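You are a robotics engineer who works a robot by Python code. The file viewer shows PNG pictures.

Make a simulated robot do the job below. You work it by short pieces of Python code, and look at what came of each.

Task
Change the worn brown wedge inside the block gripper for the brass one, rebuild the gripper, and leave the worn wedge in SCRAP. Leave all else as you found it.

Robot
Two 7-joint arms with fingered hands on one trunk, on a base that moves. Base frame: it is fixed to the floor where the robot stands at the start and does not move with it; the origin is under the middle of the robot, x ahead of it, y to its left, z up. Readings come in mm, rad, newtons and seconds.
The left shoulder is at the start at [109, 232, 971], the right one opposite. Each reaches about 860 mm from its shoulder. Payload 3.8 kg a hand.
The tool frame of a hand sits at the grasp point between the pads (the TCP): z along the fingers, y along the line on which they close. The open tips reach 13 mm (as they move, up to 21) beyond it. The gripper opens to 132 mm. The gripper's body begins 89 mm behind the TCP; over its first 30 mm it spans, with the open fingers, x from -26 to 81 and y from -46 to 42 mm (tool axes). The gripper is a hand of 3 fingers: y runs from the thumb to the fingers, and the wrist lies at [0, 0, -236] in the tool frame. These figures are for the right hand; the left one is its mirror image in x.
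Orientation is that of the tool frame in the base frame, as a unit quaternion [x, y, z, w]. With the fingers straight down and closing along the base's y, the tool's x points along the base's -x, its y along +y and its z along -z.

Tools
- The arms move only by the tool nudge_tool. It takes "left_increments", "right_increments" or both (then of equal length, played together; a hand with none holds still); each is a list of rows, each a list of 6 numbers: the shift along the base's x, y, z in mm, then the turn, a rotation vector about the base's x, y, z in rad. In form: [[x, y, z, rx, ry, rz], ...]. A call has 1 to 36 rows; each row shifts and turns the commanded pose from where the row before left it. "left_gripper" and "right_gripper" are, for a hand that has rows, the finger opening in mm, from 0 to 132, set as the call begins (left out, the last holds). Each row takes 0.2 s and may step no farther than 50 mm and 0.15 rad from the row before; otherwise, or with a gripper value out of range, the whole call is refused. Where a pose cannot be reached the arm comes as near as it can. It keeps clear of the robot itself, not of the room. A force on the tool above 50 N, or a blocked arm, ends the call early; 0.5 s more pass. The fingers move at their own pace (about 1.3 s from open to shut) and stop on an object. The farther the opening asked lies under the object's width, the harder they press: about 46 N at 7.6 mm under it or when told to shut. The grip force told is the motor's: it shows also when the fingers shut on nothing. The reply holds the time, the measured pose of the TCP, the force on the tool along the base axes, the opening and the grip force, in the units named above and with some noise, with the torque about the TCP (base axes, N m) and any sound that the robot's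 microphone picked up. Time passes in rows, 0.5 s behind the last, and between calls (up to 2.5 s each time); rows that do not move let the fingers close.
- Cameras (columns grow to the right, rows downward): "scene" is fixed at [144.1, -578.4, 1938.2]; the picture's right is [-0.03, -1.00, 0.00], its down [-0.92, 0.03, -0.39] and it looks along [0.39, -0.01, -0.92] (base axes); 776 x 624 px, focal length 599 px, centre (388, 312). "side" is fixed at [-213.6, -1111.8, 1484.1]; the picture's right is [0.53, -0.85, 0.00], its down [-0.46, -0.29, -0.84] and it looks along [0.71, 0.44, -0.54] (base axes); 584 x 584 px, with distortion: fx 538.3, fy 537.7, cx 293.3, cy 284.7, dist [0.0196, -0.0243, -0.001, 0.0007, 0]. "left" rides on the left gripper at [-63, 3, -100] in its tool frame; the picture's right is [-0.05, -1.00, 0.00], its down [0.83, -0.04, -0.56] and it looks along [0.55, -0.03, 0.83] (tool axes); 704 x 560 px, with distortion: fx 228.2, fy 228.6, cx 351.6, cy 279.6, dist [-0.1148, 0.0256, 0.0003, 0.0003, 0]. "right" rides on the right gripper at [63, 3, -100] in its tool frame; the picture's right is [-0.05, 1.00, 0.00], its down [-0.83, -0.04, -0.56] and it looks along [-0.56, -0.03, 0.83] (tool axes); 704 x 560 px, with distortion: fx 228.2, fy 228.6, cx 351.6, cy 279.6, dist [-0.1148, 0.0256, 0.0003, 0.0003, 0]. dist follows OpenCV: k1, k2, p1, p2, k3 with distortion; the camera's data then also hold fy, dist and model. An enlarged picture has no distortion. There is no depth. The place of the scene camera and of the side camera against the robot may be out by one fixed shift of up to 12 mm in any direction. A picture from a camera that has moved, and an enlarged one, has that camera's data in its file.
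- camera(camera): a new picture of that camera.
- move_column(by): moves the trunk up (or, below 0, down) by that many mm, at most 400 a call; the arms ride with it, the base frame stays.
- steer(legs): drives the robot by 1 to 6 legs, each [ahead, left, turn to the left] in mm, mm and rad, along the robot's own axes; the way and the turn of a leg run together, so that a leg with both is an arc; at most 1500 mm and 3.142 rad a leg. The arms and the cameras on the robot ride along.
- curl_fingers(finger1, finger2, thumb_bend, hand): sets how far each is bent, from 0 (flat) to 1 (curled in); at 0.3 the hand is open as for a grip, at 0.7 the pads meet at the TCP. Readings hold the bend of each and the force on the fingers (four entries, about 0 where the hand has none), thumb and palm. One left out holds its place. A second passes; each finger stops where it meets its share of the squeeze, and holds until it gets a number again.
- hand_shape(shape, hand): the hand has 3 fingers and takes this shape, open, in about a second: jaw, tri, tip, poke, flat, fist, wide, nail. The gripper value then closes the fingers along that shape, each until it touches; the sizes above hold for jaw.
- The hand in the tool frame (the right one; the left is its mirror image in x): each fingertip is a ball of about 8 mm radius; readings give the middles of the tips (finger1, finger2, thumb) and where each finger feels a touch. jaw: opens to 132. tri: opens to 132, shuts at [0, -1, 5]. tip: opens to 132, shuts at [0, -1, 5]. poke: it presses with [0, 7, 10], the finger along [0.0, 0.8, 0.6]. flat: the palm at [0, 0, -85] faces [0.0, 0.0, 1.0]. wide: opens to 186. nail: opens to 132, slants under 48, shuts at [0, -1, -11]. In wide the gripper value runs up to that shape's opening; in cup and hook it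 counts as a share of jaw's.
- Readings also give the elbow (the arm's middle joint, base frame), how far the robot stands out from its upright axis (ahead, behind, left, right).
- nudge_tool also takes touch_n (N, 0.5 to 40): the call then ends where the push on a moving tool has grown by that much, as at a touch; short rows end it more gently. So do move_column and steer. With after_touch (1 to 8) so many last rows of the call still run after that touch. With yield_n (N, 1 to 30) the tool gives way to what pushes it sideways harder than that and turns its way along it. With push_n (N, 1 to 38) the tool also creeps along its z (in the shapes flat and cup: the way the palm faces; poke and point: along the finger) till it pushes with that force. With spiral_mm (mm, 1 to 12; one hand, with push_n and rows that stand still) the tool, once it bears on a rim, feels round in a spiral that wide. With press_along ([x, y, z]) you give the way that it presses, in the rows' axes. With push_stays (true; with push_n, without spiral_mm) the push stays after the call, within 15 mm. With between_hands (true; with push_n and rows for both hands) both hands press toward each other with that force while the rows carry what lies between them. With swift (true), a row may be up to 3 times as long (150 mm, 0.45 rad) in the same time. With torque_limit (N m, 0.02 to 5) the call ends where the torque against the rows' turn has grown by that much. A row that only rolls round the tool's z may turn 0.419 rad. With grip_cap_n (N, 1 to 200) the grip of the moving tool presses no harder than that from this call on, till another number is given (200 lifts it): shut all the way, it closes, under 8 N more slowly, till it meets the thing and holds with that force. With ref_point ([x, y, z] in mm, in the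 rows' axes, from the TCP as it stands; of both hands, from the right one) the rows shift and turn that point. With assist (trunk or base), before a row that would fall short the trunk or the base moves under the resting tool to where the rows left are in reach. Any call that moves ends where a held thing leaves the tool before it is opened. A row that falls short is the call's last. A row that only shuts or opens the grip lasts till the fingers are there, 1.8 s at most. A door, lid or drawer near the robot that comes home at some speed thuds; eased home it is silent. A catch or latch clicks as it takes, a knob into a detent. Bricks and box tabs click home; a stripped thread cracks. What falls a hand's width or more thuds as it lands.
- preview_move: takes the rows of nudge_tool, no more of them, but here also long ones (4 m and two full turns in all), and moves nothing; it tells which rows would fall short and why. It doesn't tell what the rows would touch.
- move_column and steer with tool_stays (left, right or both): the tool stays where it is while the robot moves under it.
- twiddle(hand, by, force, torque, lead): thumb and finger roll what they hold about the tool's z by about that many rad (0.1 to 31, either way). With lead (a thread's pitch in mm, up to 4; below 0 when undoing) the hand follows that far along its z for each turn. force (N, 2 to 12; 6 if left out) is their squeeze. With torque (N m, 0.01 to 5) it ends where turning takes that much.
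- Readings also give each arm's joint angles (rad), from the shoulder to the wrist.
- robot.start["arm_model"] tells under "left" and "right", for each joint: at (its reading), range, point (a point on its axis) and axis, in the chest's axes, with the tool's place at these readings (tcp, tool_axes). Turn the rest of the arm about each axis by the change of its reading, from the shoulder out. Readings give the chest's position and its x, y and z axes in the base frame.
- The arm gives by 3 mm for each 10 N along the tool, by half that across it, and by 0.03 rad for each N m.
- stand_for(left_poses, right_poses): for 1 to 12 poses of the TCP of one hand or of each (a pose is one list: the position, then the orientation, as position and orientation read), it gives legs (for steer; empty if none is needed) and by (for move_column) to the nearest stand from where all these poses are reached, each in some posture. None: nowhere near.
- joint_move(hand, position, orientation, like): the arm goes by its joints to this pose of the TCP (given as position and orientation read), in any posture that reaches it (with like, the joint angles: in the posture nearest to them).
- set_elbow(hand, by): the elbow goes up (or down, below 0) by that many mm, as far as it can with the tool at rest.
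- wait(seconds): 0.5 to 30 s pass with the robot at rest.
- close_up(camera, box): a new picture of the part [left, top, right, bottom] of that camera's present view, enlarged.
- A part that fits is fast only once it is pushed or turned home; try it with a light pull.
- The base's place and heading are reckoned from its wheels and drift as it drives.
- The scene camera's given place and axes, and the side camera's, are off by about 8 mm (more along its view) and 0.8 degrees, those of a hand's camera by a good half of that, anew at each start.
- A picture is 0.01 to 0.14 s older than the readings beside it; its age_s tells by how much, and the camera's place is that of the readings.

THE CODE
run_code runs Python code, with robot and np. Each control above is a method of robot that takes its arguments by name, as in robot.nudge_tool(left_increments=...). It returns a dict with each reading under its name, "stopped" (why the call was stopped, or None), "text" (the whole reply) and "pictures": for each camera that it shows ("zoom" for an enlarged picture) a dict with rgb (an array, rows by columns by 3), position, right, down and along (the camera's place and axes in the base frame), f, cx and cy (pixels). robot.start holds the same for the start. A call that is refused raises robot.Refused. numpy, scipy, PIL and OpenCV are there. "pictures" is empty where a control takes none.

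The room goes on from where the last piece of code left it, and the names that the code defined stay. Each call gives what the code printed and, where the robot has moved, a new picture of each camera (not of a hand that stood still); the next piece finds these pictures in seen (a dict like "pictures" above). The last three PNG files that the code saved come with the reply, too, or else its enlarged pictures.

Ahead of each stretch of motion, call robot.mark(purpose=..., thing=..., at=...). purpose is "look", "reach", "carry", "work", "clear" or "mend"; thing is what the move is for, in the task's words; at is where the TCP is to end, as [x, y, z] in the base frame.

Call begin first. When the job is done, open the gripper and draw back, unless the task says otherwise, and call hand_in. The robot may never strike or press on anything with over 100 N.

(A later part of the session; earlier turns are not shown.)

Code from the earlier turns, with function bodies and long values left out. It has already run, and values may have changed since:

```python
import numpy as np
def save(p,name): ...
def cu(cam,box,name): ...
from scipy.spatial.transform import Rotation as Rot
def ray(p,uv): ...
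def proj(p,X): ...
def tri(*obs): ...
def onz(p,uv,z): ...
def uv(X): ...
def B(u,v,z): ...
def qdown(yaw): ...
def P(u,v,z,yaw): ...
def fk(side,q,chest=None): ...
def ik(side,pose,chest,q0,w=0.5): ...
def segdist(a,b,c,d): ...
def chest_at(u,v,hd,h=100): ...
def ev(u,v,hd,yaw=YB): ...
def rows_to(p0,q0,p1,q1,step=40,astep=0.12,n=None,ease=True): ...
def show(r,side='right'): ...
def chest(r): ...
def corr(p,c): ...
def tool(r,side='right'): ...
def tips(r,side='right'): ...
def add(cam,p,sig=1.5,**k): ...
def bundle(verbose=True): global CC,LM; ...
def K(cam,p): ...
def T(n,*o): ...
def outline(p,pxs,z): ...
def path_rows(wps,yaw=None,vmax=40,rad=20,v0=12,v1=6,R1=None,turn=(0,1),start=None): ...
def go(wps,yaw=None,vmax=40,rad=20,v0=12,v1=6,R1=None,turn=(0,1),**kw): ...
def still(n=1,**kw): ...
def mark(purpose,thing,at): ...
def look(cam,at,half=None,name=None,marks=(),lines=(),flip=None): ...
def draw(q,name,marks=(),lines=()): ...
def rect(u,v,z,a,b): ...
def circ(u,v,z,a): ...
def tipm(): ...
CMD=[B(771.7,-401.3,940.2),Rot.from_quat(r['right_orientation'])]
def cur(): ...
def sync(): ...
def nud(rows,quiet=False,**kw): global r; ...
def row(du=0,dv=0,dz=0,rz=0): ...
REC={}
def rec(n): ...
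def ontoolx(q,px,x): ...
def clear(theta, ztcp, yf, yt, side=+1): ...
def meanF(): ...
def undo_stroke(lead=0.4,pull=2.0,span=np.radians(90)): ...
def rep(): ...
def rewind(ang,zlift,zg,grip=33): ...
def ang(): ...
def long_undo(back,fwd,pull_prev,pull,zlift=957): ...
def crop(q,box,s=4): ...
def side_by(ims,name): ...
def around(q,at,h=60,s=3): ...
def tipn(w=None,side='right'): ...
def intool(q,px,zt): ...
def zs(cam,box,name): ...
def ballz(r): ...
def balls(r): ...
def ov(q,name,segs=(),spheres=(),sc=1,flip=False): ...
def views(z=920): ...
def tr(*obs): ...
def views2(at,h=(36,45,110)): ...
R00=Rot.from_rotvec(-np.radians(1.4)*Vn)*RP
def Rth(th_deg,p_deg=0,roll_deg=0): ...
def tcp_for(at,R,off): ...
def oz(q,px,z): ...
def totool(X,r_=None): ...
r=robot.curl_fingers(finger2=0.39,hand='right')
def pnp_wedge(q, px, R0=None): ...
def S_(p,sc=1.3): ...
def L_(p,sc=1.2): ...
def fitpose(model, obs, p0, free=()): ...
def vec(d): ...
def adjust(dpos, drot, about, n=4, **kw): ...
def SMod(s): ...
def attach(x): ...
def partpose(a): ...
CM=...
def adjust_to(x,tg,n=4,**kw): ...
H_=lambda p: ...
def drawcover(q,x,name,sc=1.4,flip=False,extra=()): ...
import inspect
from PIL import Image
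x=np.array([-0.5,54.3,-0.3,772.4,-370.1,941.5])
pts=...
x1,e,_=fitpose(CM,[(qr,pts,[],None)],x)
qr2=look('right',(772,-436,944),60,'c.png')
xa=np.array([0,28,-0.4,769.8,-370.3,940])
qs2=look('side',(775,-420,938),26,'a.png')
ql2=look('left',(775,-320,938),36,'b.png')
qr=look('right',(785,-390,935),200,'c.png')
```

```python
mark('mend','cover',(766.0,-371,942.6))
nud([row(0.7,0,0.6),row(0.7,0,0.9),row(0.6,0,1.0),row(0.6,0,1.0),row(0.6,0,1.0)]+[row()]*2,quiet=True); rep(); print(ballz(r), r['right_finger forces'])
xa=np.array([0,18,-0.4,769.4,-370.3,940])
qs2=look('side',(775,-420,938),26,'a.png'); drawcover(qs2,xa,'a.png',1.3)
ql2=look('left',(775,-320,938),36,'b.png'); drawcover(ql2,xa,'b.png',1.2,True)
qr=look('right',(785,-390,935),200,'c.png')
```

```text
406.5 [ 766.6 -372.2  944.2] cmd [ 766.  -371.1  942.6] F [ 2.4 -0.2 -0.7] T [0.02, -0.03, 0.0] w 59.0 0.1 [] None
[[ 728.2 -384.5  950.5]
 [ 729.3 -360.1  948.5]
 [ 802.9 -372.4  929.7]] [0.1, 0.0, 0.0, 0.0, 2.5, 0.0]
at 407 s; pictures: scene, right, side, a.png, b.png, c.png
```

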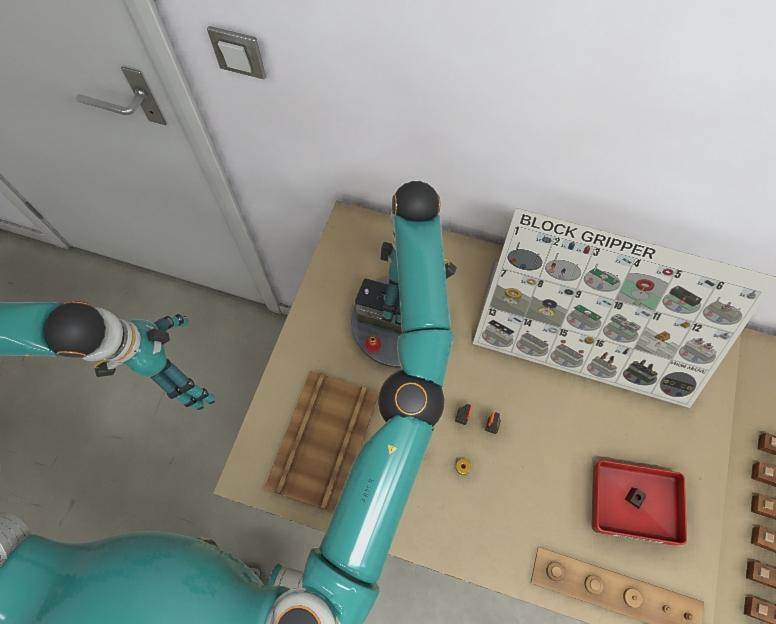

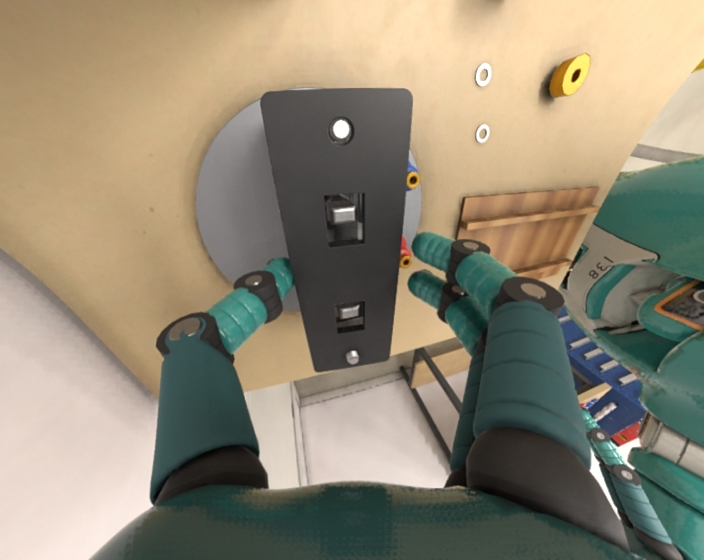

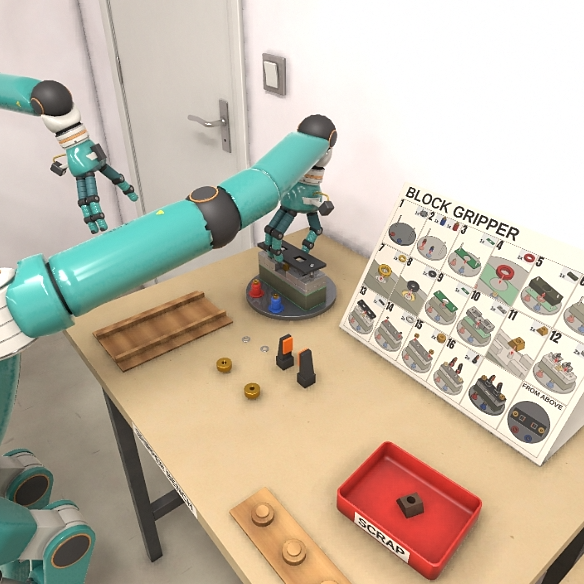

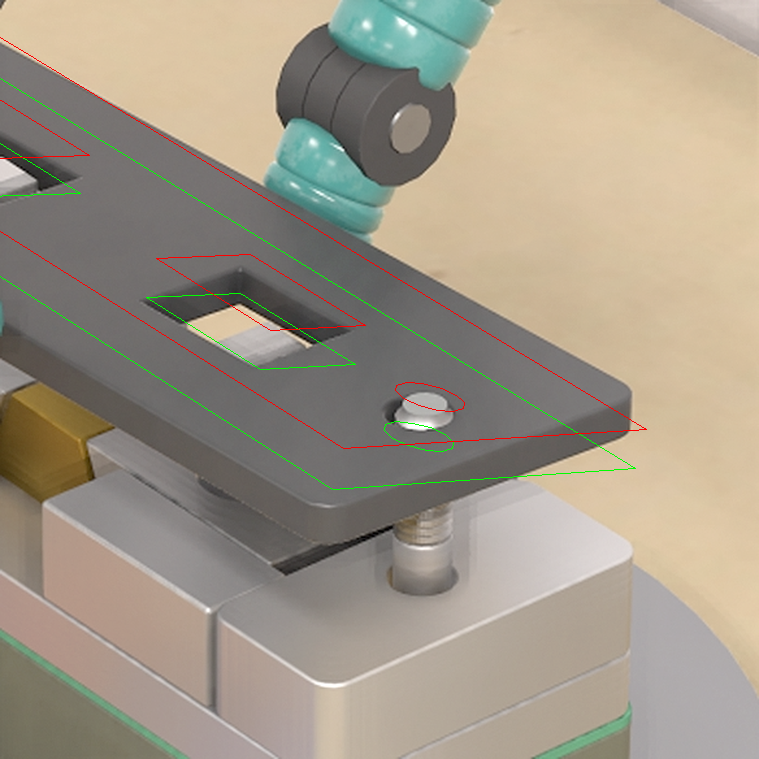

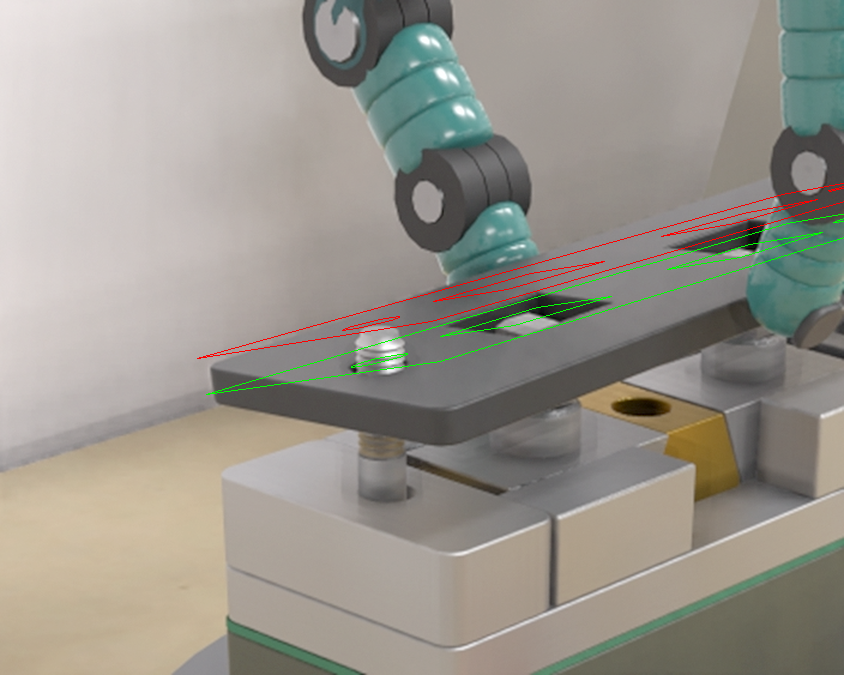

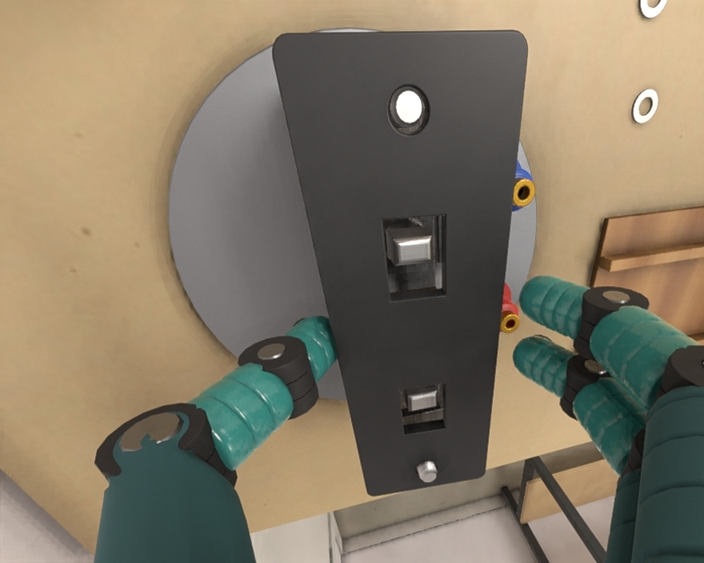

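```python
mark('mend','cover',(767.0,-371,926.6))
nud([row(0.3,0,-2),row(0.3,0,-3),row(0.2,0,-3.5),row(0.1,0,-3.5),row(0.1,0,-2.5),row(0,0,-1.5)]+[row()]*2,quiet=True); rep(); print(ballz(r), r['right_finger forces'])
xa=np.array([0,0,-0.43,770,-370.35,917.4])
qs2=look('side',(775,-420,928),26,'a.png'); drawcover(qs2,xa,'a.png',1.3)
ql2=look('left',(775,-320,928),36,'b.png'); drawcover(ql2,xa,'b.png',1.2,True)
qr=look('right',(785,-390,925),200,'c.png')
```

```text
408.5 [ 767.4 -372.1  926.1] cmd [ 767.  -371.1  926.6] F [ 0.1 -0.1 -0.7] T [-0.04, 0.0, -0.03] w 59.8 0.0 [] None
[[ 728.9 -384.5  932.3]
 [ 730.  -360.1  930.4]
 [ 803.7 -372.3  911.5]] [0.0, 0.0, 0.0, 0.0, 0.0, 0.0]
at 409 s; pictures: scene, right, side, a.png, b.png, c.png
```

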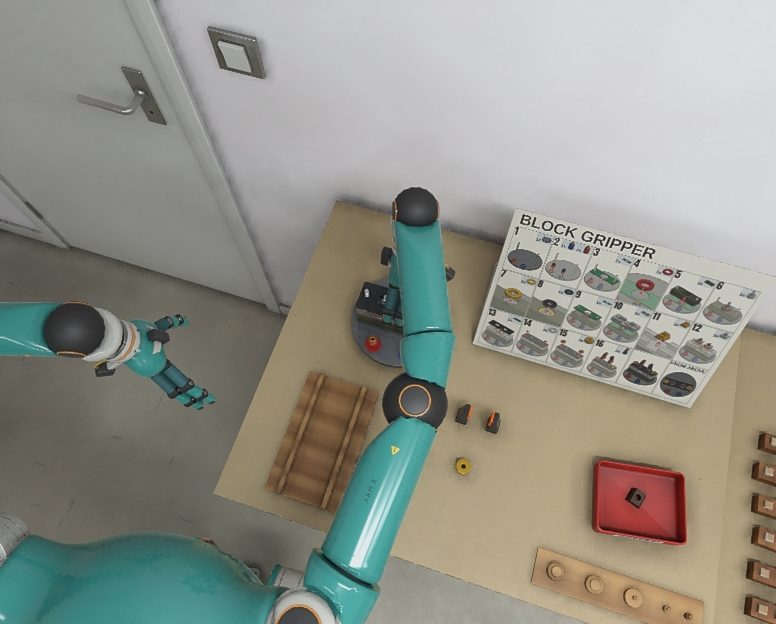

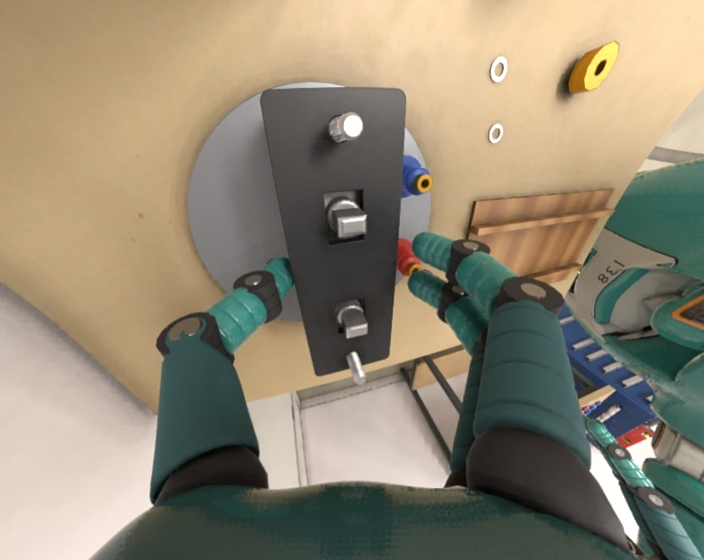

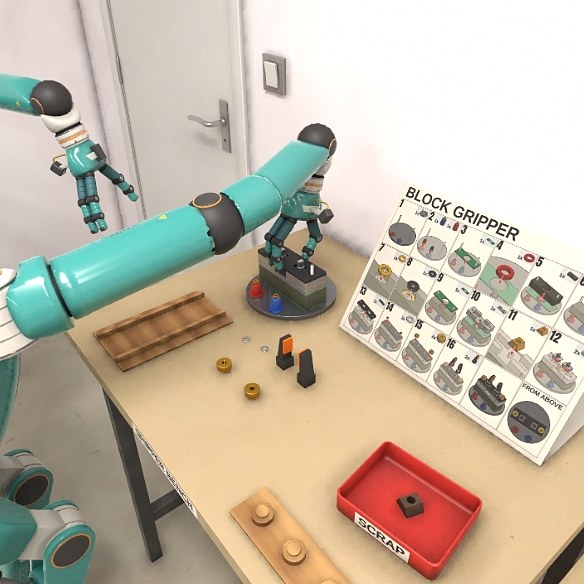

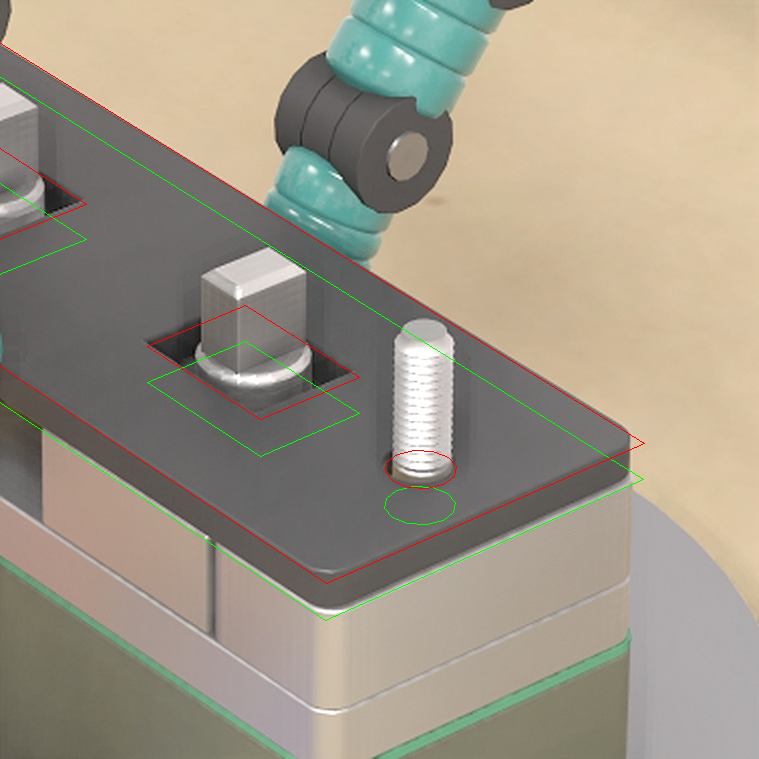

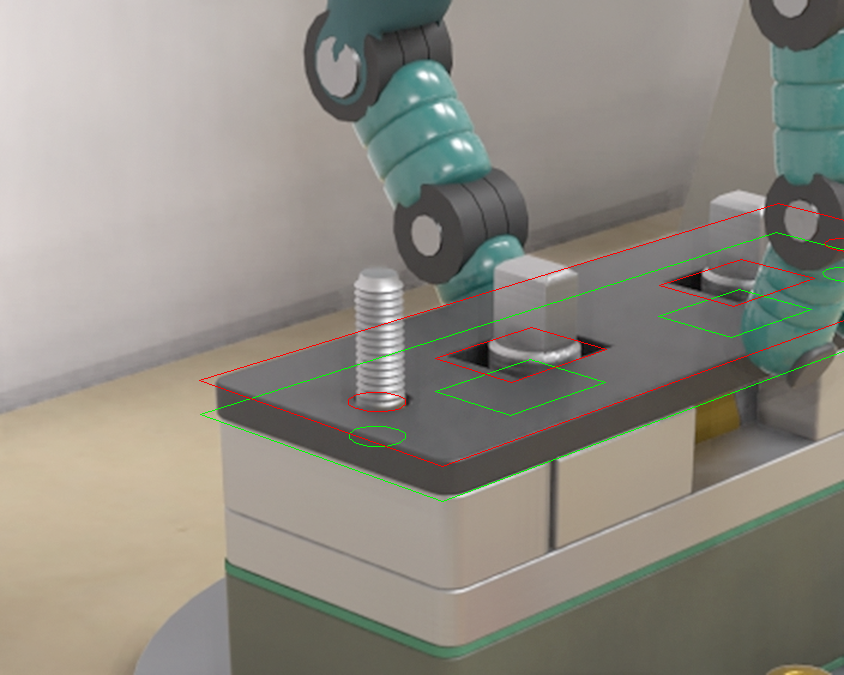

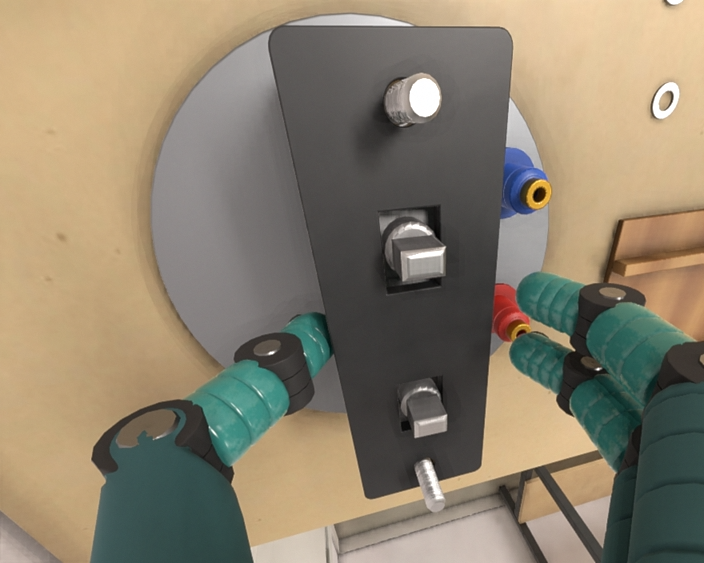

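```python
qs=look('side',(615,-457,841),18,'a.png')
ql=look('left',(615,-457,841),28,'b.png')
qr=look('right',(615,-457,841),60,'c.png')
for k in list(REC.keys()) if isinstance(REC,dict) else []: print(k,REC[k] if len(str(REC[k]))<200 else '...')
print(type(REC)); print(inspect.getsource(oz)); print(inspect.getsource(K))
```

```text
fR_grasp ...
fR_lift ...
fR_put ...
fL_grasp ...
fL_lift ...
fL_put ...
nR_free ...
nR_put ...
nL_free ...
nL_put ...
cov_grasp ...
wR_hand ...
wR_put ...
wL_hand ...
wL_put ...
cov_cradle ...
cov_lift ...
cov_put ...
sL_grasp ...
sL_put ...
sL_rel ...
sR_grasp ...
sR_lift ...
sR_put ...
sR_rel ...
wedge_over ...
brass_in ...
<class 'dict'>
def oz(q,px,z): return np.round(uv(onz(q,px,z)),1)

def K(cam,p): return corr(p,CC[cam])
at 409 s; pictures: a.png, b.png, c.png
```

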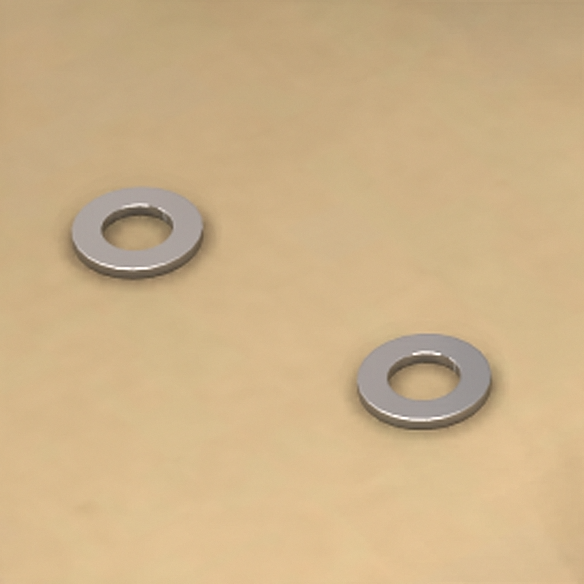

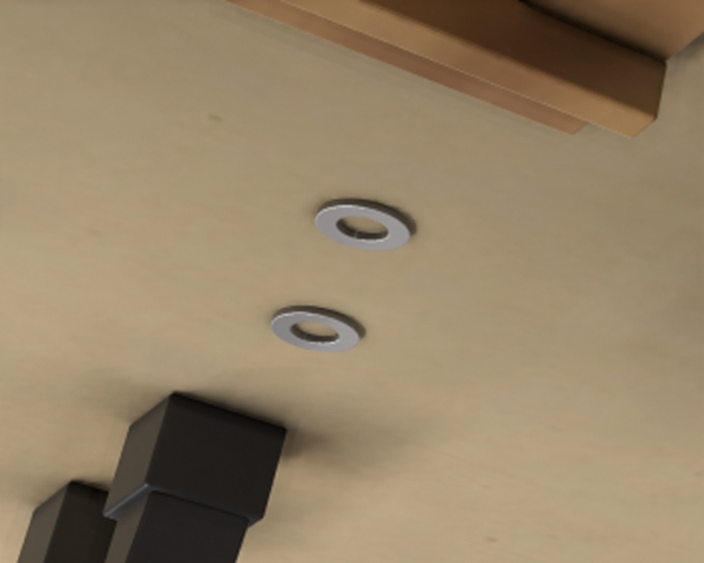

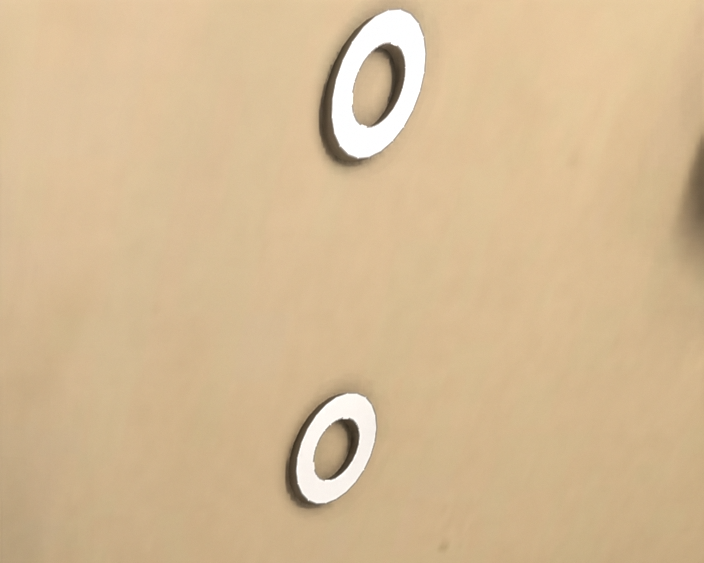

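```python
print('R',oz(qs,(424.5,376),841.1),oz(ql,(317,330),841.1),oz(qr,(378,84),841.1),tr((qs,(424.5,376)),(ql,(317,330))))
print('L',oz(qs,(137.5,228),841.1),oz(ql,(363,226),841.1),oz(qr,(336,448),841.1),tr((qs,(137.5,228)),(ql,(363,226))))
for k in ['wR_hand','wR_put','wL_hand','wL_put','nR_free','nR_put','nL_free','nL_put','fR_grasp','fR_put','fL_grasp','fL_put']:
    v=REC[k]; print(k,type(v), (list(v.keys())[:40] if isinstance(v,dict) else len(v)))
```

```text
R [ 619.  -479.5  841.1] [ 618.4 -482.7  841.1] [ 618.9 -479.3  841.1] (array([ 618. , -480.7,  842.2]), [[-1.4, 1.6], [0.9, 1.0]])
L [ 608.4 -434.8  841.1] [ 607.8 -437.5  841.1] [ 608.3 -434.5  841.1] (array([ 607.5, -435.9,  842. ]), [[-1.4, 1.5], [1.0, 1.1]])
wR_hand <class 'dict'> ['r', 'cmd', 'z']
wR_put <class 'dict'> ['r', 'cmd', 'z']
wL_hand <class 'dict'> ['r', 'cmd', 'z']
wL_put <class 'dict'> ['r', 'cmd', 'z']
nR_free <class 'dict'> ['r', 'cmd', 'z']
nR_put <class 'dict'> ['r', 'cmd', 'z']
nL_free <class 'dict'> ['r', 'cmd', 'z']
nL_put <class 'dict'> ['r', 'cmd', 'z']
fR_grasp <class 'dict'> ['r', 'cmd', 'z']
fR_put <class 'dict'> ['r', 'cmd', 'z']
fL_grasp <class 'dict'> ['r', 'cmd', 'z']
fL_put <class 'dict'> ['r', 'cmd', 'z']
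at 409 s; pictures: none, as the robot has not moved
```

```python
def thof(rr):
    R=Rot.from_quat(rr['right_orientation']); d=(R*R00.inv()).as_rotvec(); return np.round(np.degrees(uv(d)),1)
for k in ['wR_hand','wR_put','wL_hand','wL_put','nR_free','nR_put','nL_free','nL_put','fR_grasp','fR_lift','fR_put','fL_grasp','fL_lift','fL_put']:
    v=REC[k]; rr=v['r']; print(k,rr['time_s'],uv(np.array(rr['right_position'])),v['cmd'],thof(rr),rr['right_gripper_width'],rr['right_gripper_force'],rr['right_shape'],rr['right_fingertips'],rr['right_finger forces'])
Image.fromarray(REC['wR_hand']['z']['right']['rgb']).save('a.png')
Image.fromarray(REC['wL_hand']['z']['right']['rgb']).save('b.png')
Image.fromarray(REC['wL_put']['z']['side']['rgb']).save('c.png')
```

```text
wR_hand 229.5 [ 772.3 -442.   956.1] [ 769.5 -442.7  956.8] [-0.2 -0.  -0.2] 0.0 3.1 nail [[11.9, 3.0, -12.7], [-12.3, 9.0, -10.9], [-0.2, -8.7, -12.0]] [0.1, 4.4, 0.0, 0.1, 4.8, 0.1]
wR_put 233.6 [ 622.9 -484.   836.5] [ 622.9 -484.   836.5] [-0.2 -0.  -0.2] 0.0 2.9 nail [[11.9, 3.0, -12.7], [-12.3, 9.0, -10.9], [-0.2, -8.7, -12.0]] [0.0, 5.3, 0.0, 0.1, 5.6, 0.0]
wL_hand 244.6 [ 771.9 -299.4  957.6] [ 772.2 -297.3  957.4] [-0.1 -0.1 -0.2] 0.0 3.1 nail [[12.5, 11.1, -11.6], [-11.7, 3.2, -11.2], [-0.4, -8.7, -11.9]] [1.8, 0.0, 0.1, 0.0, 2.8, 0.0]
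wL_put 248.8 [ 601.8 -428.   835.9] [ 601.8 -428.   835.9] [0.1 0.2 0.4] 0.0 2.8 nail [[12.5, 11.1, -11.6], [-11.7, 3.2, -11.2], [-0.2, -6.5, -12.3]] [0.9, 0.0, 0.0, 0.0, 4.2, 0.1]
nR_free 112.8 [ 769.2 -436.4  951.7] [ 768.5 -435.1  949.8] [  -0.3    0.2 -169.7] 17.8 19.9 tip [[12.8, 15.6, 5.2], [-12.3, 12.9, 4.6], [0.3, -18.0, 3.0]] [9.3, 10.6, 0.0, 0.0, 18.6, 0.1]
nR_put 120.4 [ 530.5 -561.2  857.6] [ 530.5 -561.2  857.6] [-0.   0.2 75.1] 18.4 20.0 tip [[12.2, 15.4, 4.1], [-12.3, 12.9, 4.6], [0.3, -18.0, 3.0]] [11.0, 12.2, 0.1, 0.1, 18.5, 0.0]
nL_free 175.1 [ 770.6 -302.4  951.9] [ 769.9 -303.7  950.9] [  0.1  -0.1 174.7] 17.2 20.5 tip [[12.1, 13.9, 5.3], [-11.9, 15.4, 5.4], [0.4, -17.9, 4.6]] [10.7, 9.1, 0.0, 0.0, 18.3, 0.1]
nL_put 181.3 [ 530.2 -477.2  857.4] [ 530.2 -477.2  857.4] [-0.2 -0.1 84.7] 16.7 20.2 tip [[12.6, 13.6, 3.6], [-11.9, 13.5, 4.8], [0.0, -16.5, 3.7]] [11.9, 10.5, 0.0, 0.1, 17.1, 0.0]
fR_grasp 22.0 [ 770.5 -402.   941.3] [ 770.6 -400.6  941. ] [ 0.1  0.2 -0.2] 19.4 4.0 tip [[12.3, 17.7, 5.4], [-11.8, 17.7, 6.1], [0.2, -19.8, 4.2]] [1.3, 1.4, 0.0, 0.0, 1.3, 0.0]
fR_lift 23.9 [ 770.9 -401.4  953.3] [ 770.6 -400.6  953. ] [ 0.2  0.3 -0. ] 20.0 19.5 tip [[12.9, 16.7, 4.9], [-12.3, 17.5, 5.5], [-0.2, -17.6, 3.4]] [9.3, 9.5, 0.0, 0.0, 18.9, 0.1]
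fR_put 28.9 [ 620.4 -594.8  854.6] [ 620.4 -594.8  854.6] [ 0.2  0.3 -0.1] 20.3 20.1 tip [[12.9, 16.7, 4.9], [-12.3, 17.5, 5.5], [-0.2, -17.6, 3.4]] [9.7, 9.5, 0.0, 0.0, 19.3, 0.0]
fL_grasp 36.1 [ 769.6 -340.5  942.1] [ 770.8 -340.2  941. ] [ 0.2  0.1 -0. ] 19.2 19.9 tip [[12.0, 17.8, 4.5], [-12.2, 18.6, 5.0], [-0.2, -16.6, 3.8]] [9.3, 9.5, 0.0, 0.0, 18.8, 0.0]
fL_lift 38.1 [ 771.7 -341.3  956.2] [ 770.8 -340.2  955. ] [ 0.3 -0.  -0. ] 19.3 19.4 tip [[12.0, 17.8, 4.5], [-12.2, 18.6, 5.0], [-0.2, -16.6, 3.8]] [9.1, 9.3, 0.0, 0.1, 18.8, 0.1]
fL_put 42.6 [ 618.6 -537.7  855.1] [ 618.6 -537.7  855.1] [ 0.2  0.1 -0. ] 18.9 19.5 tip [[11.5, 17.2, 5.1], [-11.8, 16.4, 4.3], [0.2, -18.1, 3.6]] [9.7, 9.7, 0.1, 0.0, 19.4, 0.1]
at 409 s; pictures: a.png, b.png, c.png
```

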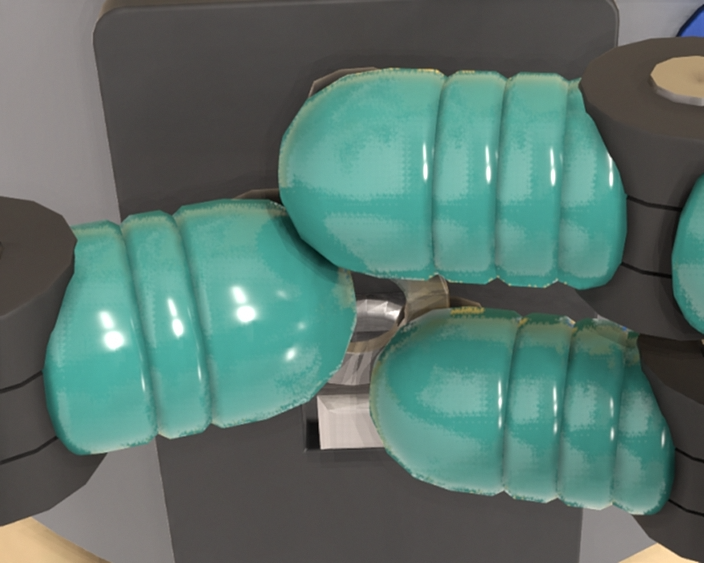

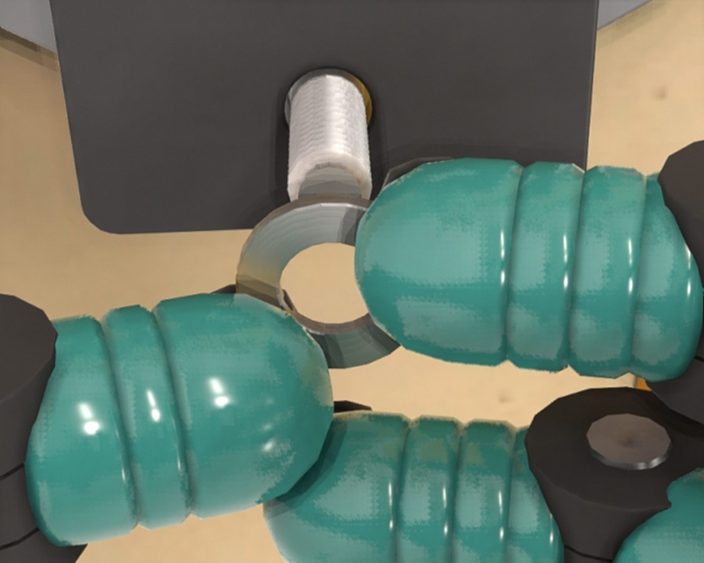

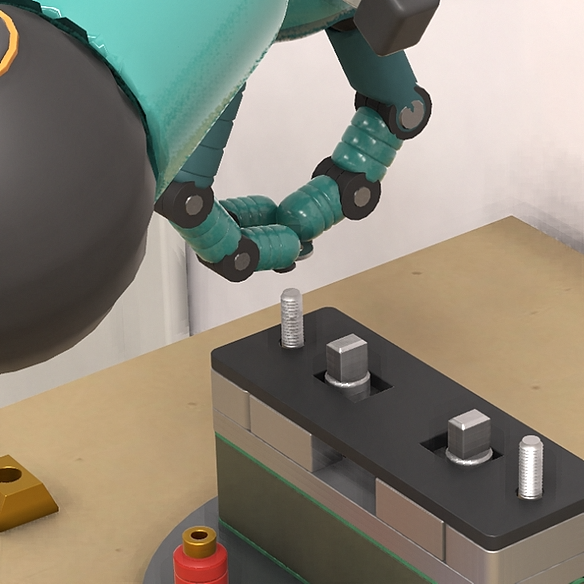

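```python
mark('clear','cover',(767,-371,927))
r=robot.hand_shape(shape='nail',hand='right'); print(ballz(r), r['right_finger forces'], r['stopped'])
W=(618.7,-479.8)
tg=(W[0]-1,W[1]+6,848)
mark('reach','washer',(tg[0],tg[1],836.3))
rows=path_rows([(768,-371,975),(690,-420,965),(tg[0],tg[1],900),tg],R1=Rth(0,0),vmax=40,rad=30,turn=(0,0.2),v1=5)
print(len(rows), robot.preview_move(right_increments=rows)['text'][:100])
nud(rows,quiet=True,grip=21,grip_cap_n=5); rep(); print(ballz(r), r['right_fingertips'])
qs,ql,qr=views2((W[0],W[1],845),(22,30,50))
```

```text
[[ 695.6 -385.   939.4]
 [ 695.1 -359.5  940.9]
 [ 837.3 -371.2  901. ]] [0.0, 0.0, 0.1, 0.0, 0.0, 0.0] None
11 every row is in reach
right fingertips at the last pose, as now bent (base frame): [[355.0, -639.0, 
412.1 [ 616.8 -474.9  848.8] cmd [ 617.7 -473.8  848. ] F [-0.6 -0.1 -0.1] T [-0.01, -0.01, 0.02] w 20.8 0.0 [] None
[[ 598.9 -486.8  859.9]
 [ 600.1 -462.3  859.8]
 [ 637.  -474.5  862.2]] [[11.8, 18.0, -11.0], [-12.7, 16.7, -10.9], [-0.3, -20.2, -13.5]]
at 412 s; pictures: scene, right, side, a.png, b.png, c.png
```

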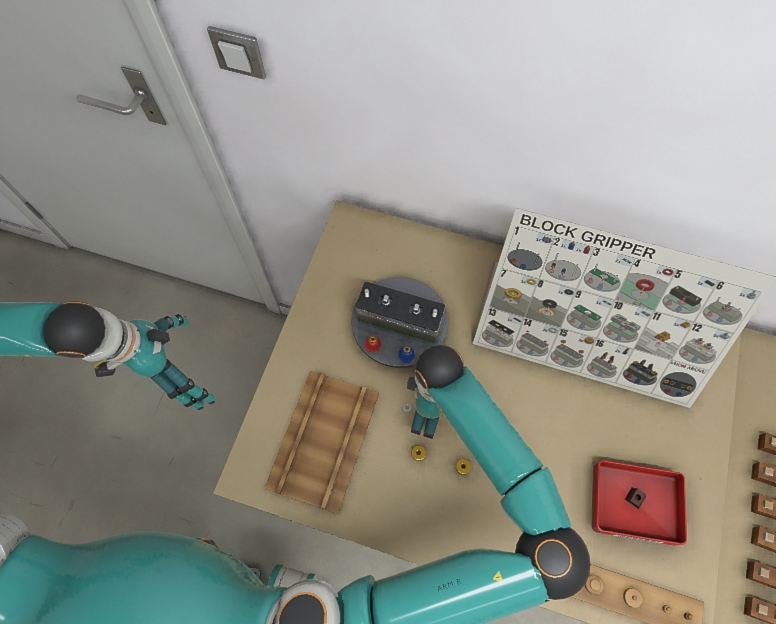

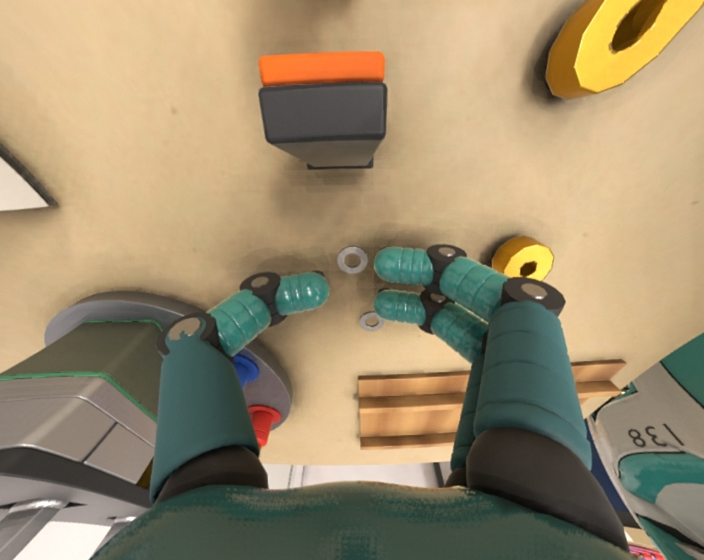

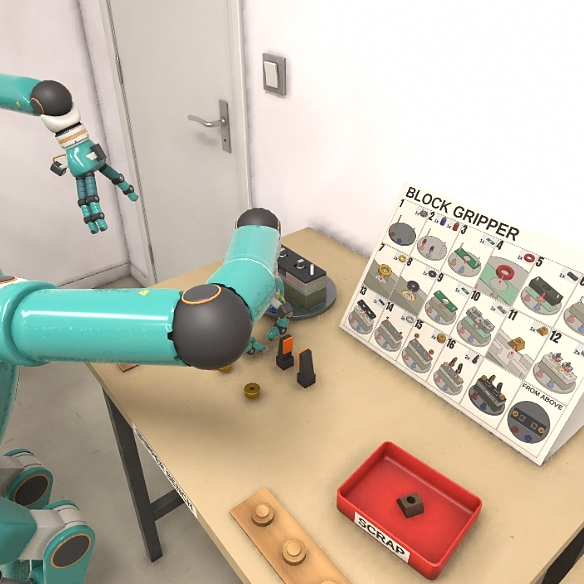

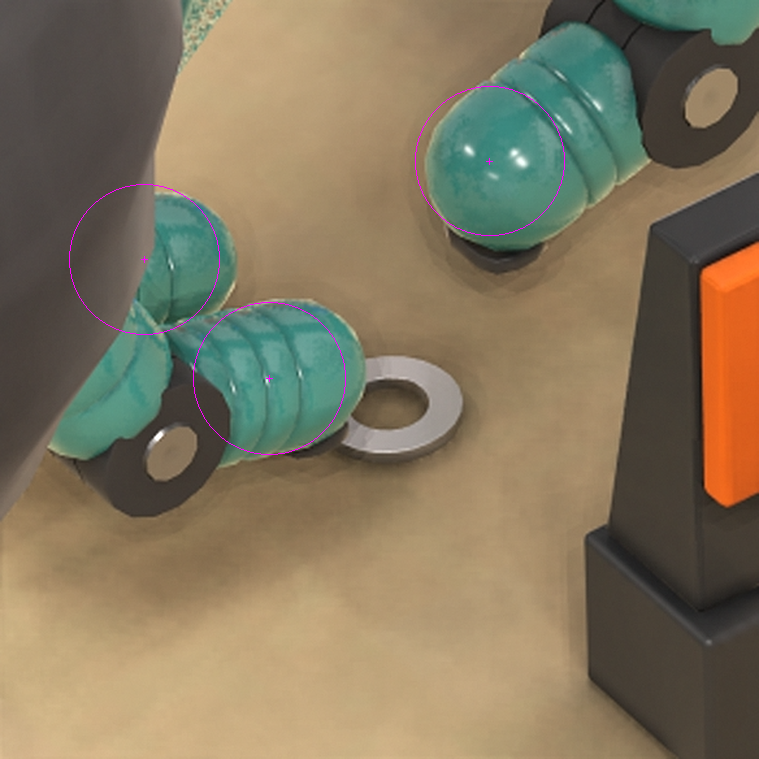

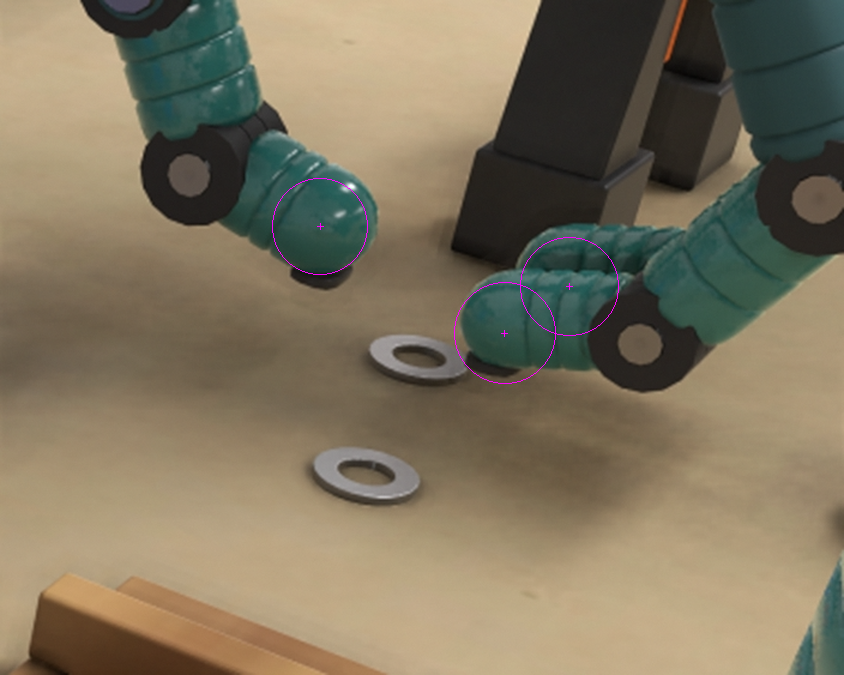

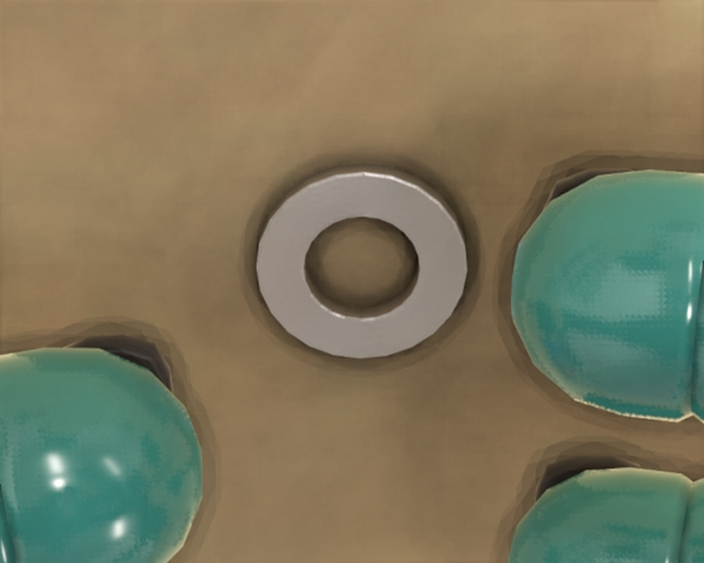

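```python
X=onz(qr,(362,266),841.1); print(uv(X), totool(X), [np.round(intool(qr,(362,266),z),1) for z in (6,7,8)])
print(tr((qr,(362,266)),(qs,S_((392,404))),(ql,L_((419,357)))))
```

```text
[ 618.2 -479.1  841.1] [ 4.2 -1.4  7.7] [array([ 5.1, -1.4,  6. ]), array([ 4.6, -1.4,  7. ]), array([ 4.1, -1.4,  8. ])]
(array([ 617.9, -480.7,  842.7]), [[2.3, -8.6], [-4.0, -1.6], [2.7, 1.2]])
at 412 s; pictures: none, as the robot has not moved
```

```python
nud([row(0,0.6,-5),row(0,0.4,-4)]+[row()]*5,quiet=True,push_n=3); rep(); print(r['right_finger forces'])
mark('work','washer',(617.7,-473,836.3))
nud([row()]*7,quiet=True,push_n=3,grip=0,grip_cap_n=5); rep(); print(r['right_fingertips'],r['right_finger forces'])
qs,ql,qr=views2((W[0],W[1],843),(22,30,50))
```

```text
413.7 [ 617.3 -472.7  838.1] cmd [ 617.3 -472.7  838.1] F [ 0.2 -0.3  2.9] T [0.03, 0.0, 0.0] w 20.6 0.0 [] None
[0.4, 1.0, 0.0, 0.0, 1.4, 0.0]
415.3 [ 617.5 -472.6  838. ] cmd [ 617.5 -472.6  838. ] F [0.1 0.  3. ] T [-0.03, 0.01, 0.0] w 6.2 5.4 [] None
[[12.0, 11.3, -11.0], [-11.7, 7.1, -11.9], [-0.2, -13.9, -12.5]] [6.2, 0.0, 0.1, 0.0, 5.6, 0.1]
at 415 s; pictures: scene, right, side, a.png, b.png, c.png
```

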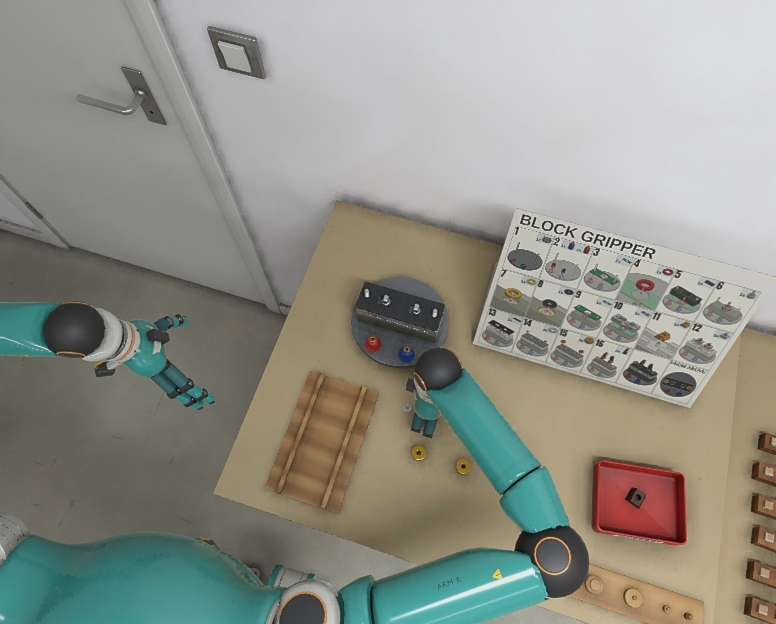

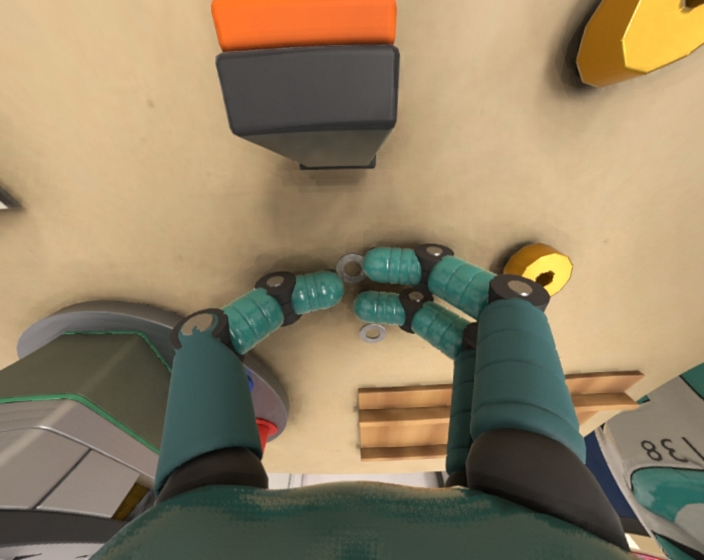

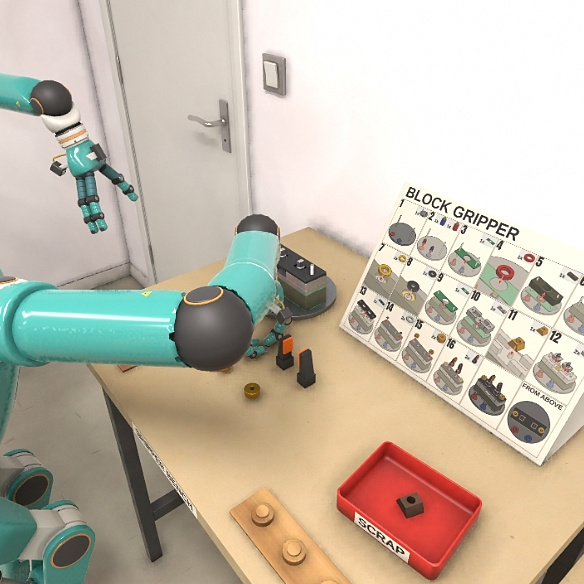

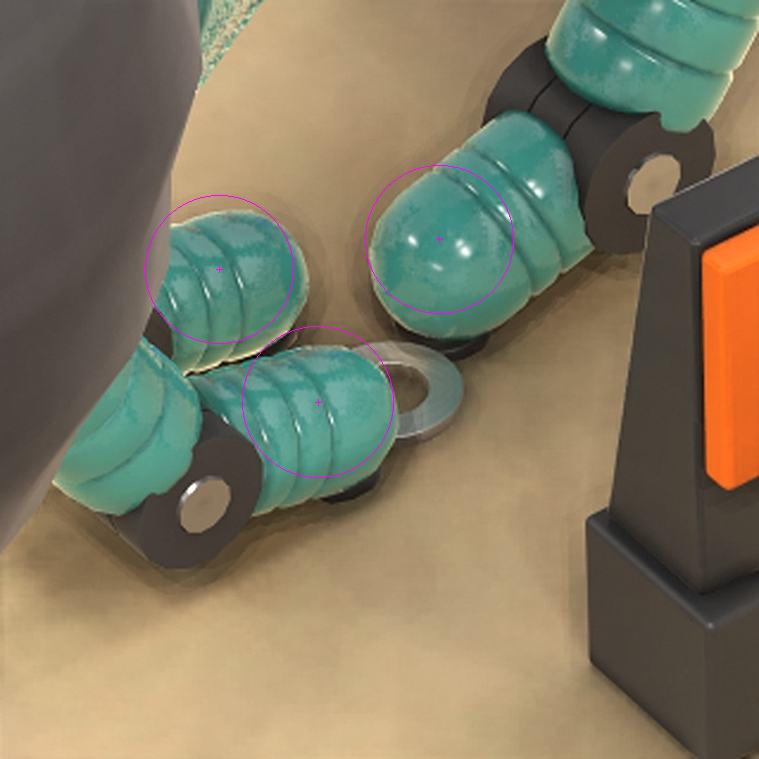

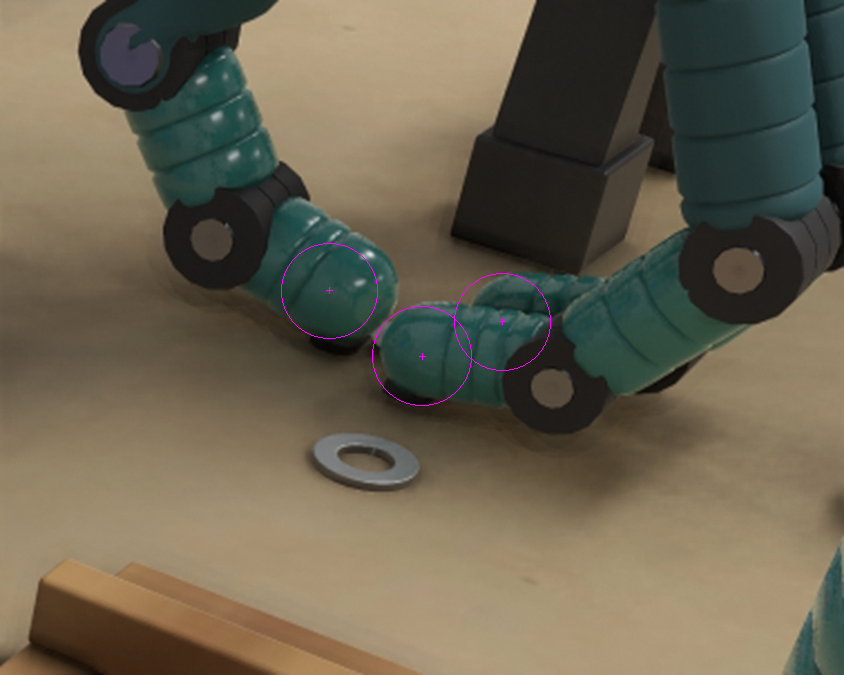

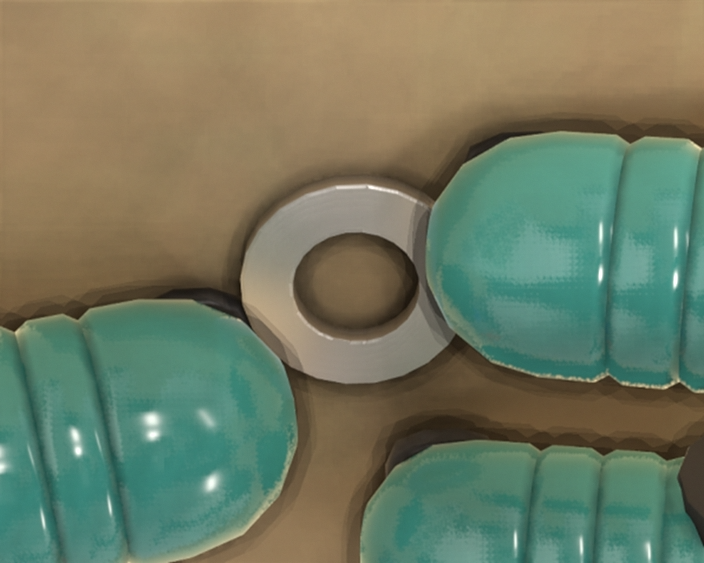

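```python
off=intool(qr,(355,284),-4.2); print(off)
SR=(769.5,-436.6); SL=(770.5,-304.1)
tg=(SR[0]+off[1],SR[1]+off[0],947.5)
mark('carry','washer',(tg[0],tg[1],933))
p=uv(CMD[0])
rows=[row(0,0,6),row(0,0,8)]+path_rows([(p[0],p[1],885),(665,-455,960),(tg[0],tg[1],960),tg],R1=Rth(0,0),vmax=32,rad=30,v0=10,v1=4,start=(CMD[0]+[0,0,14],CMD[1]))+[row()]
nud(rows,quiet=True); rep(); print(r['right_fingertips'],r['right_finger forces'])
qs,ql,qr=views2((SR[0],SR[1],947),(18,26,45))
```

```text
[ 6.6 -0.8 -4.2]
418.3 [ 769.6 -430.6  945.9] cmd [ 768.7 -430.   947.5] F [-0.  -0.2  0.9] T [0.0, -0.02, 0.01] w 4.9 5.5 [] None
[[11.9, 12.4, -9.8], [-12.1, 6.3, -12.1], [-0.2, -13.9, -12.5]] [4.0, 0.1, 0.0, 0.0, 4.0, 0.0]
at 418 s; pictures: scene, right, side, a.png, b.png, c.png
```

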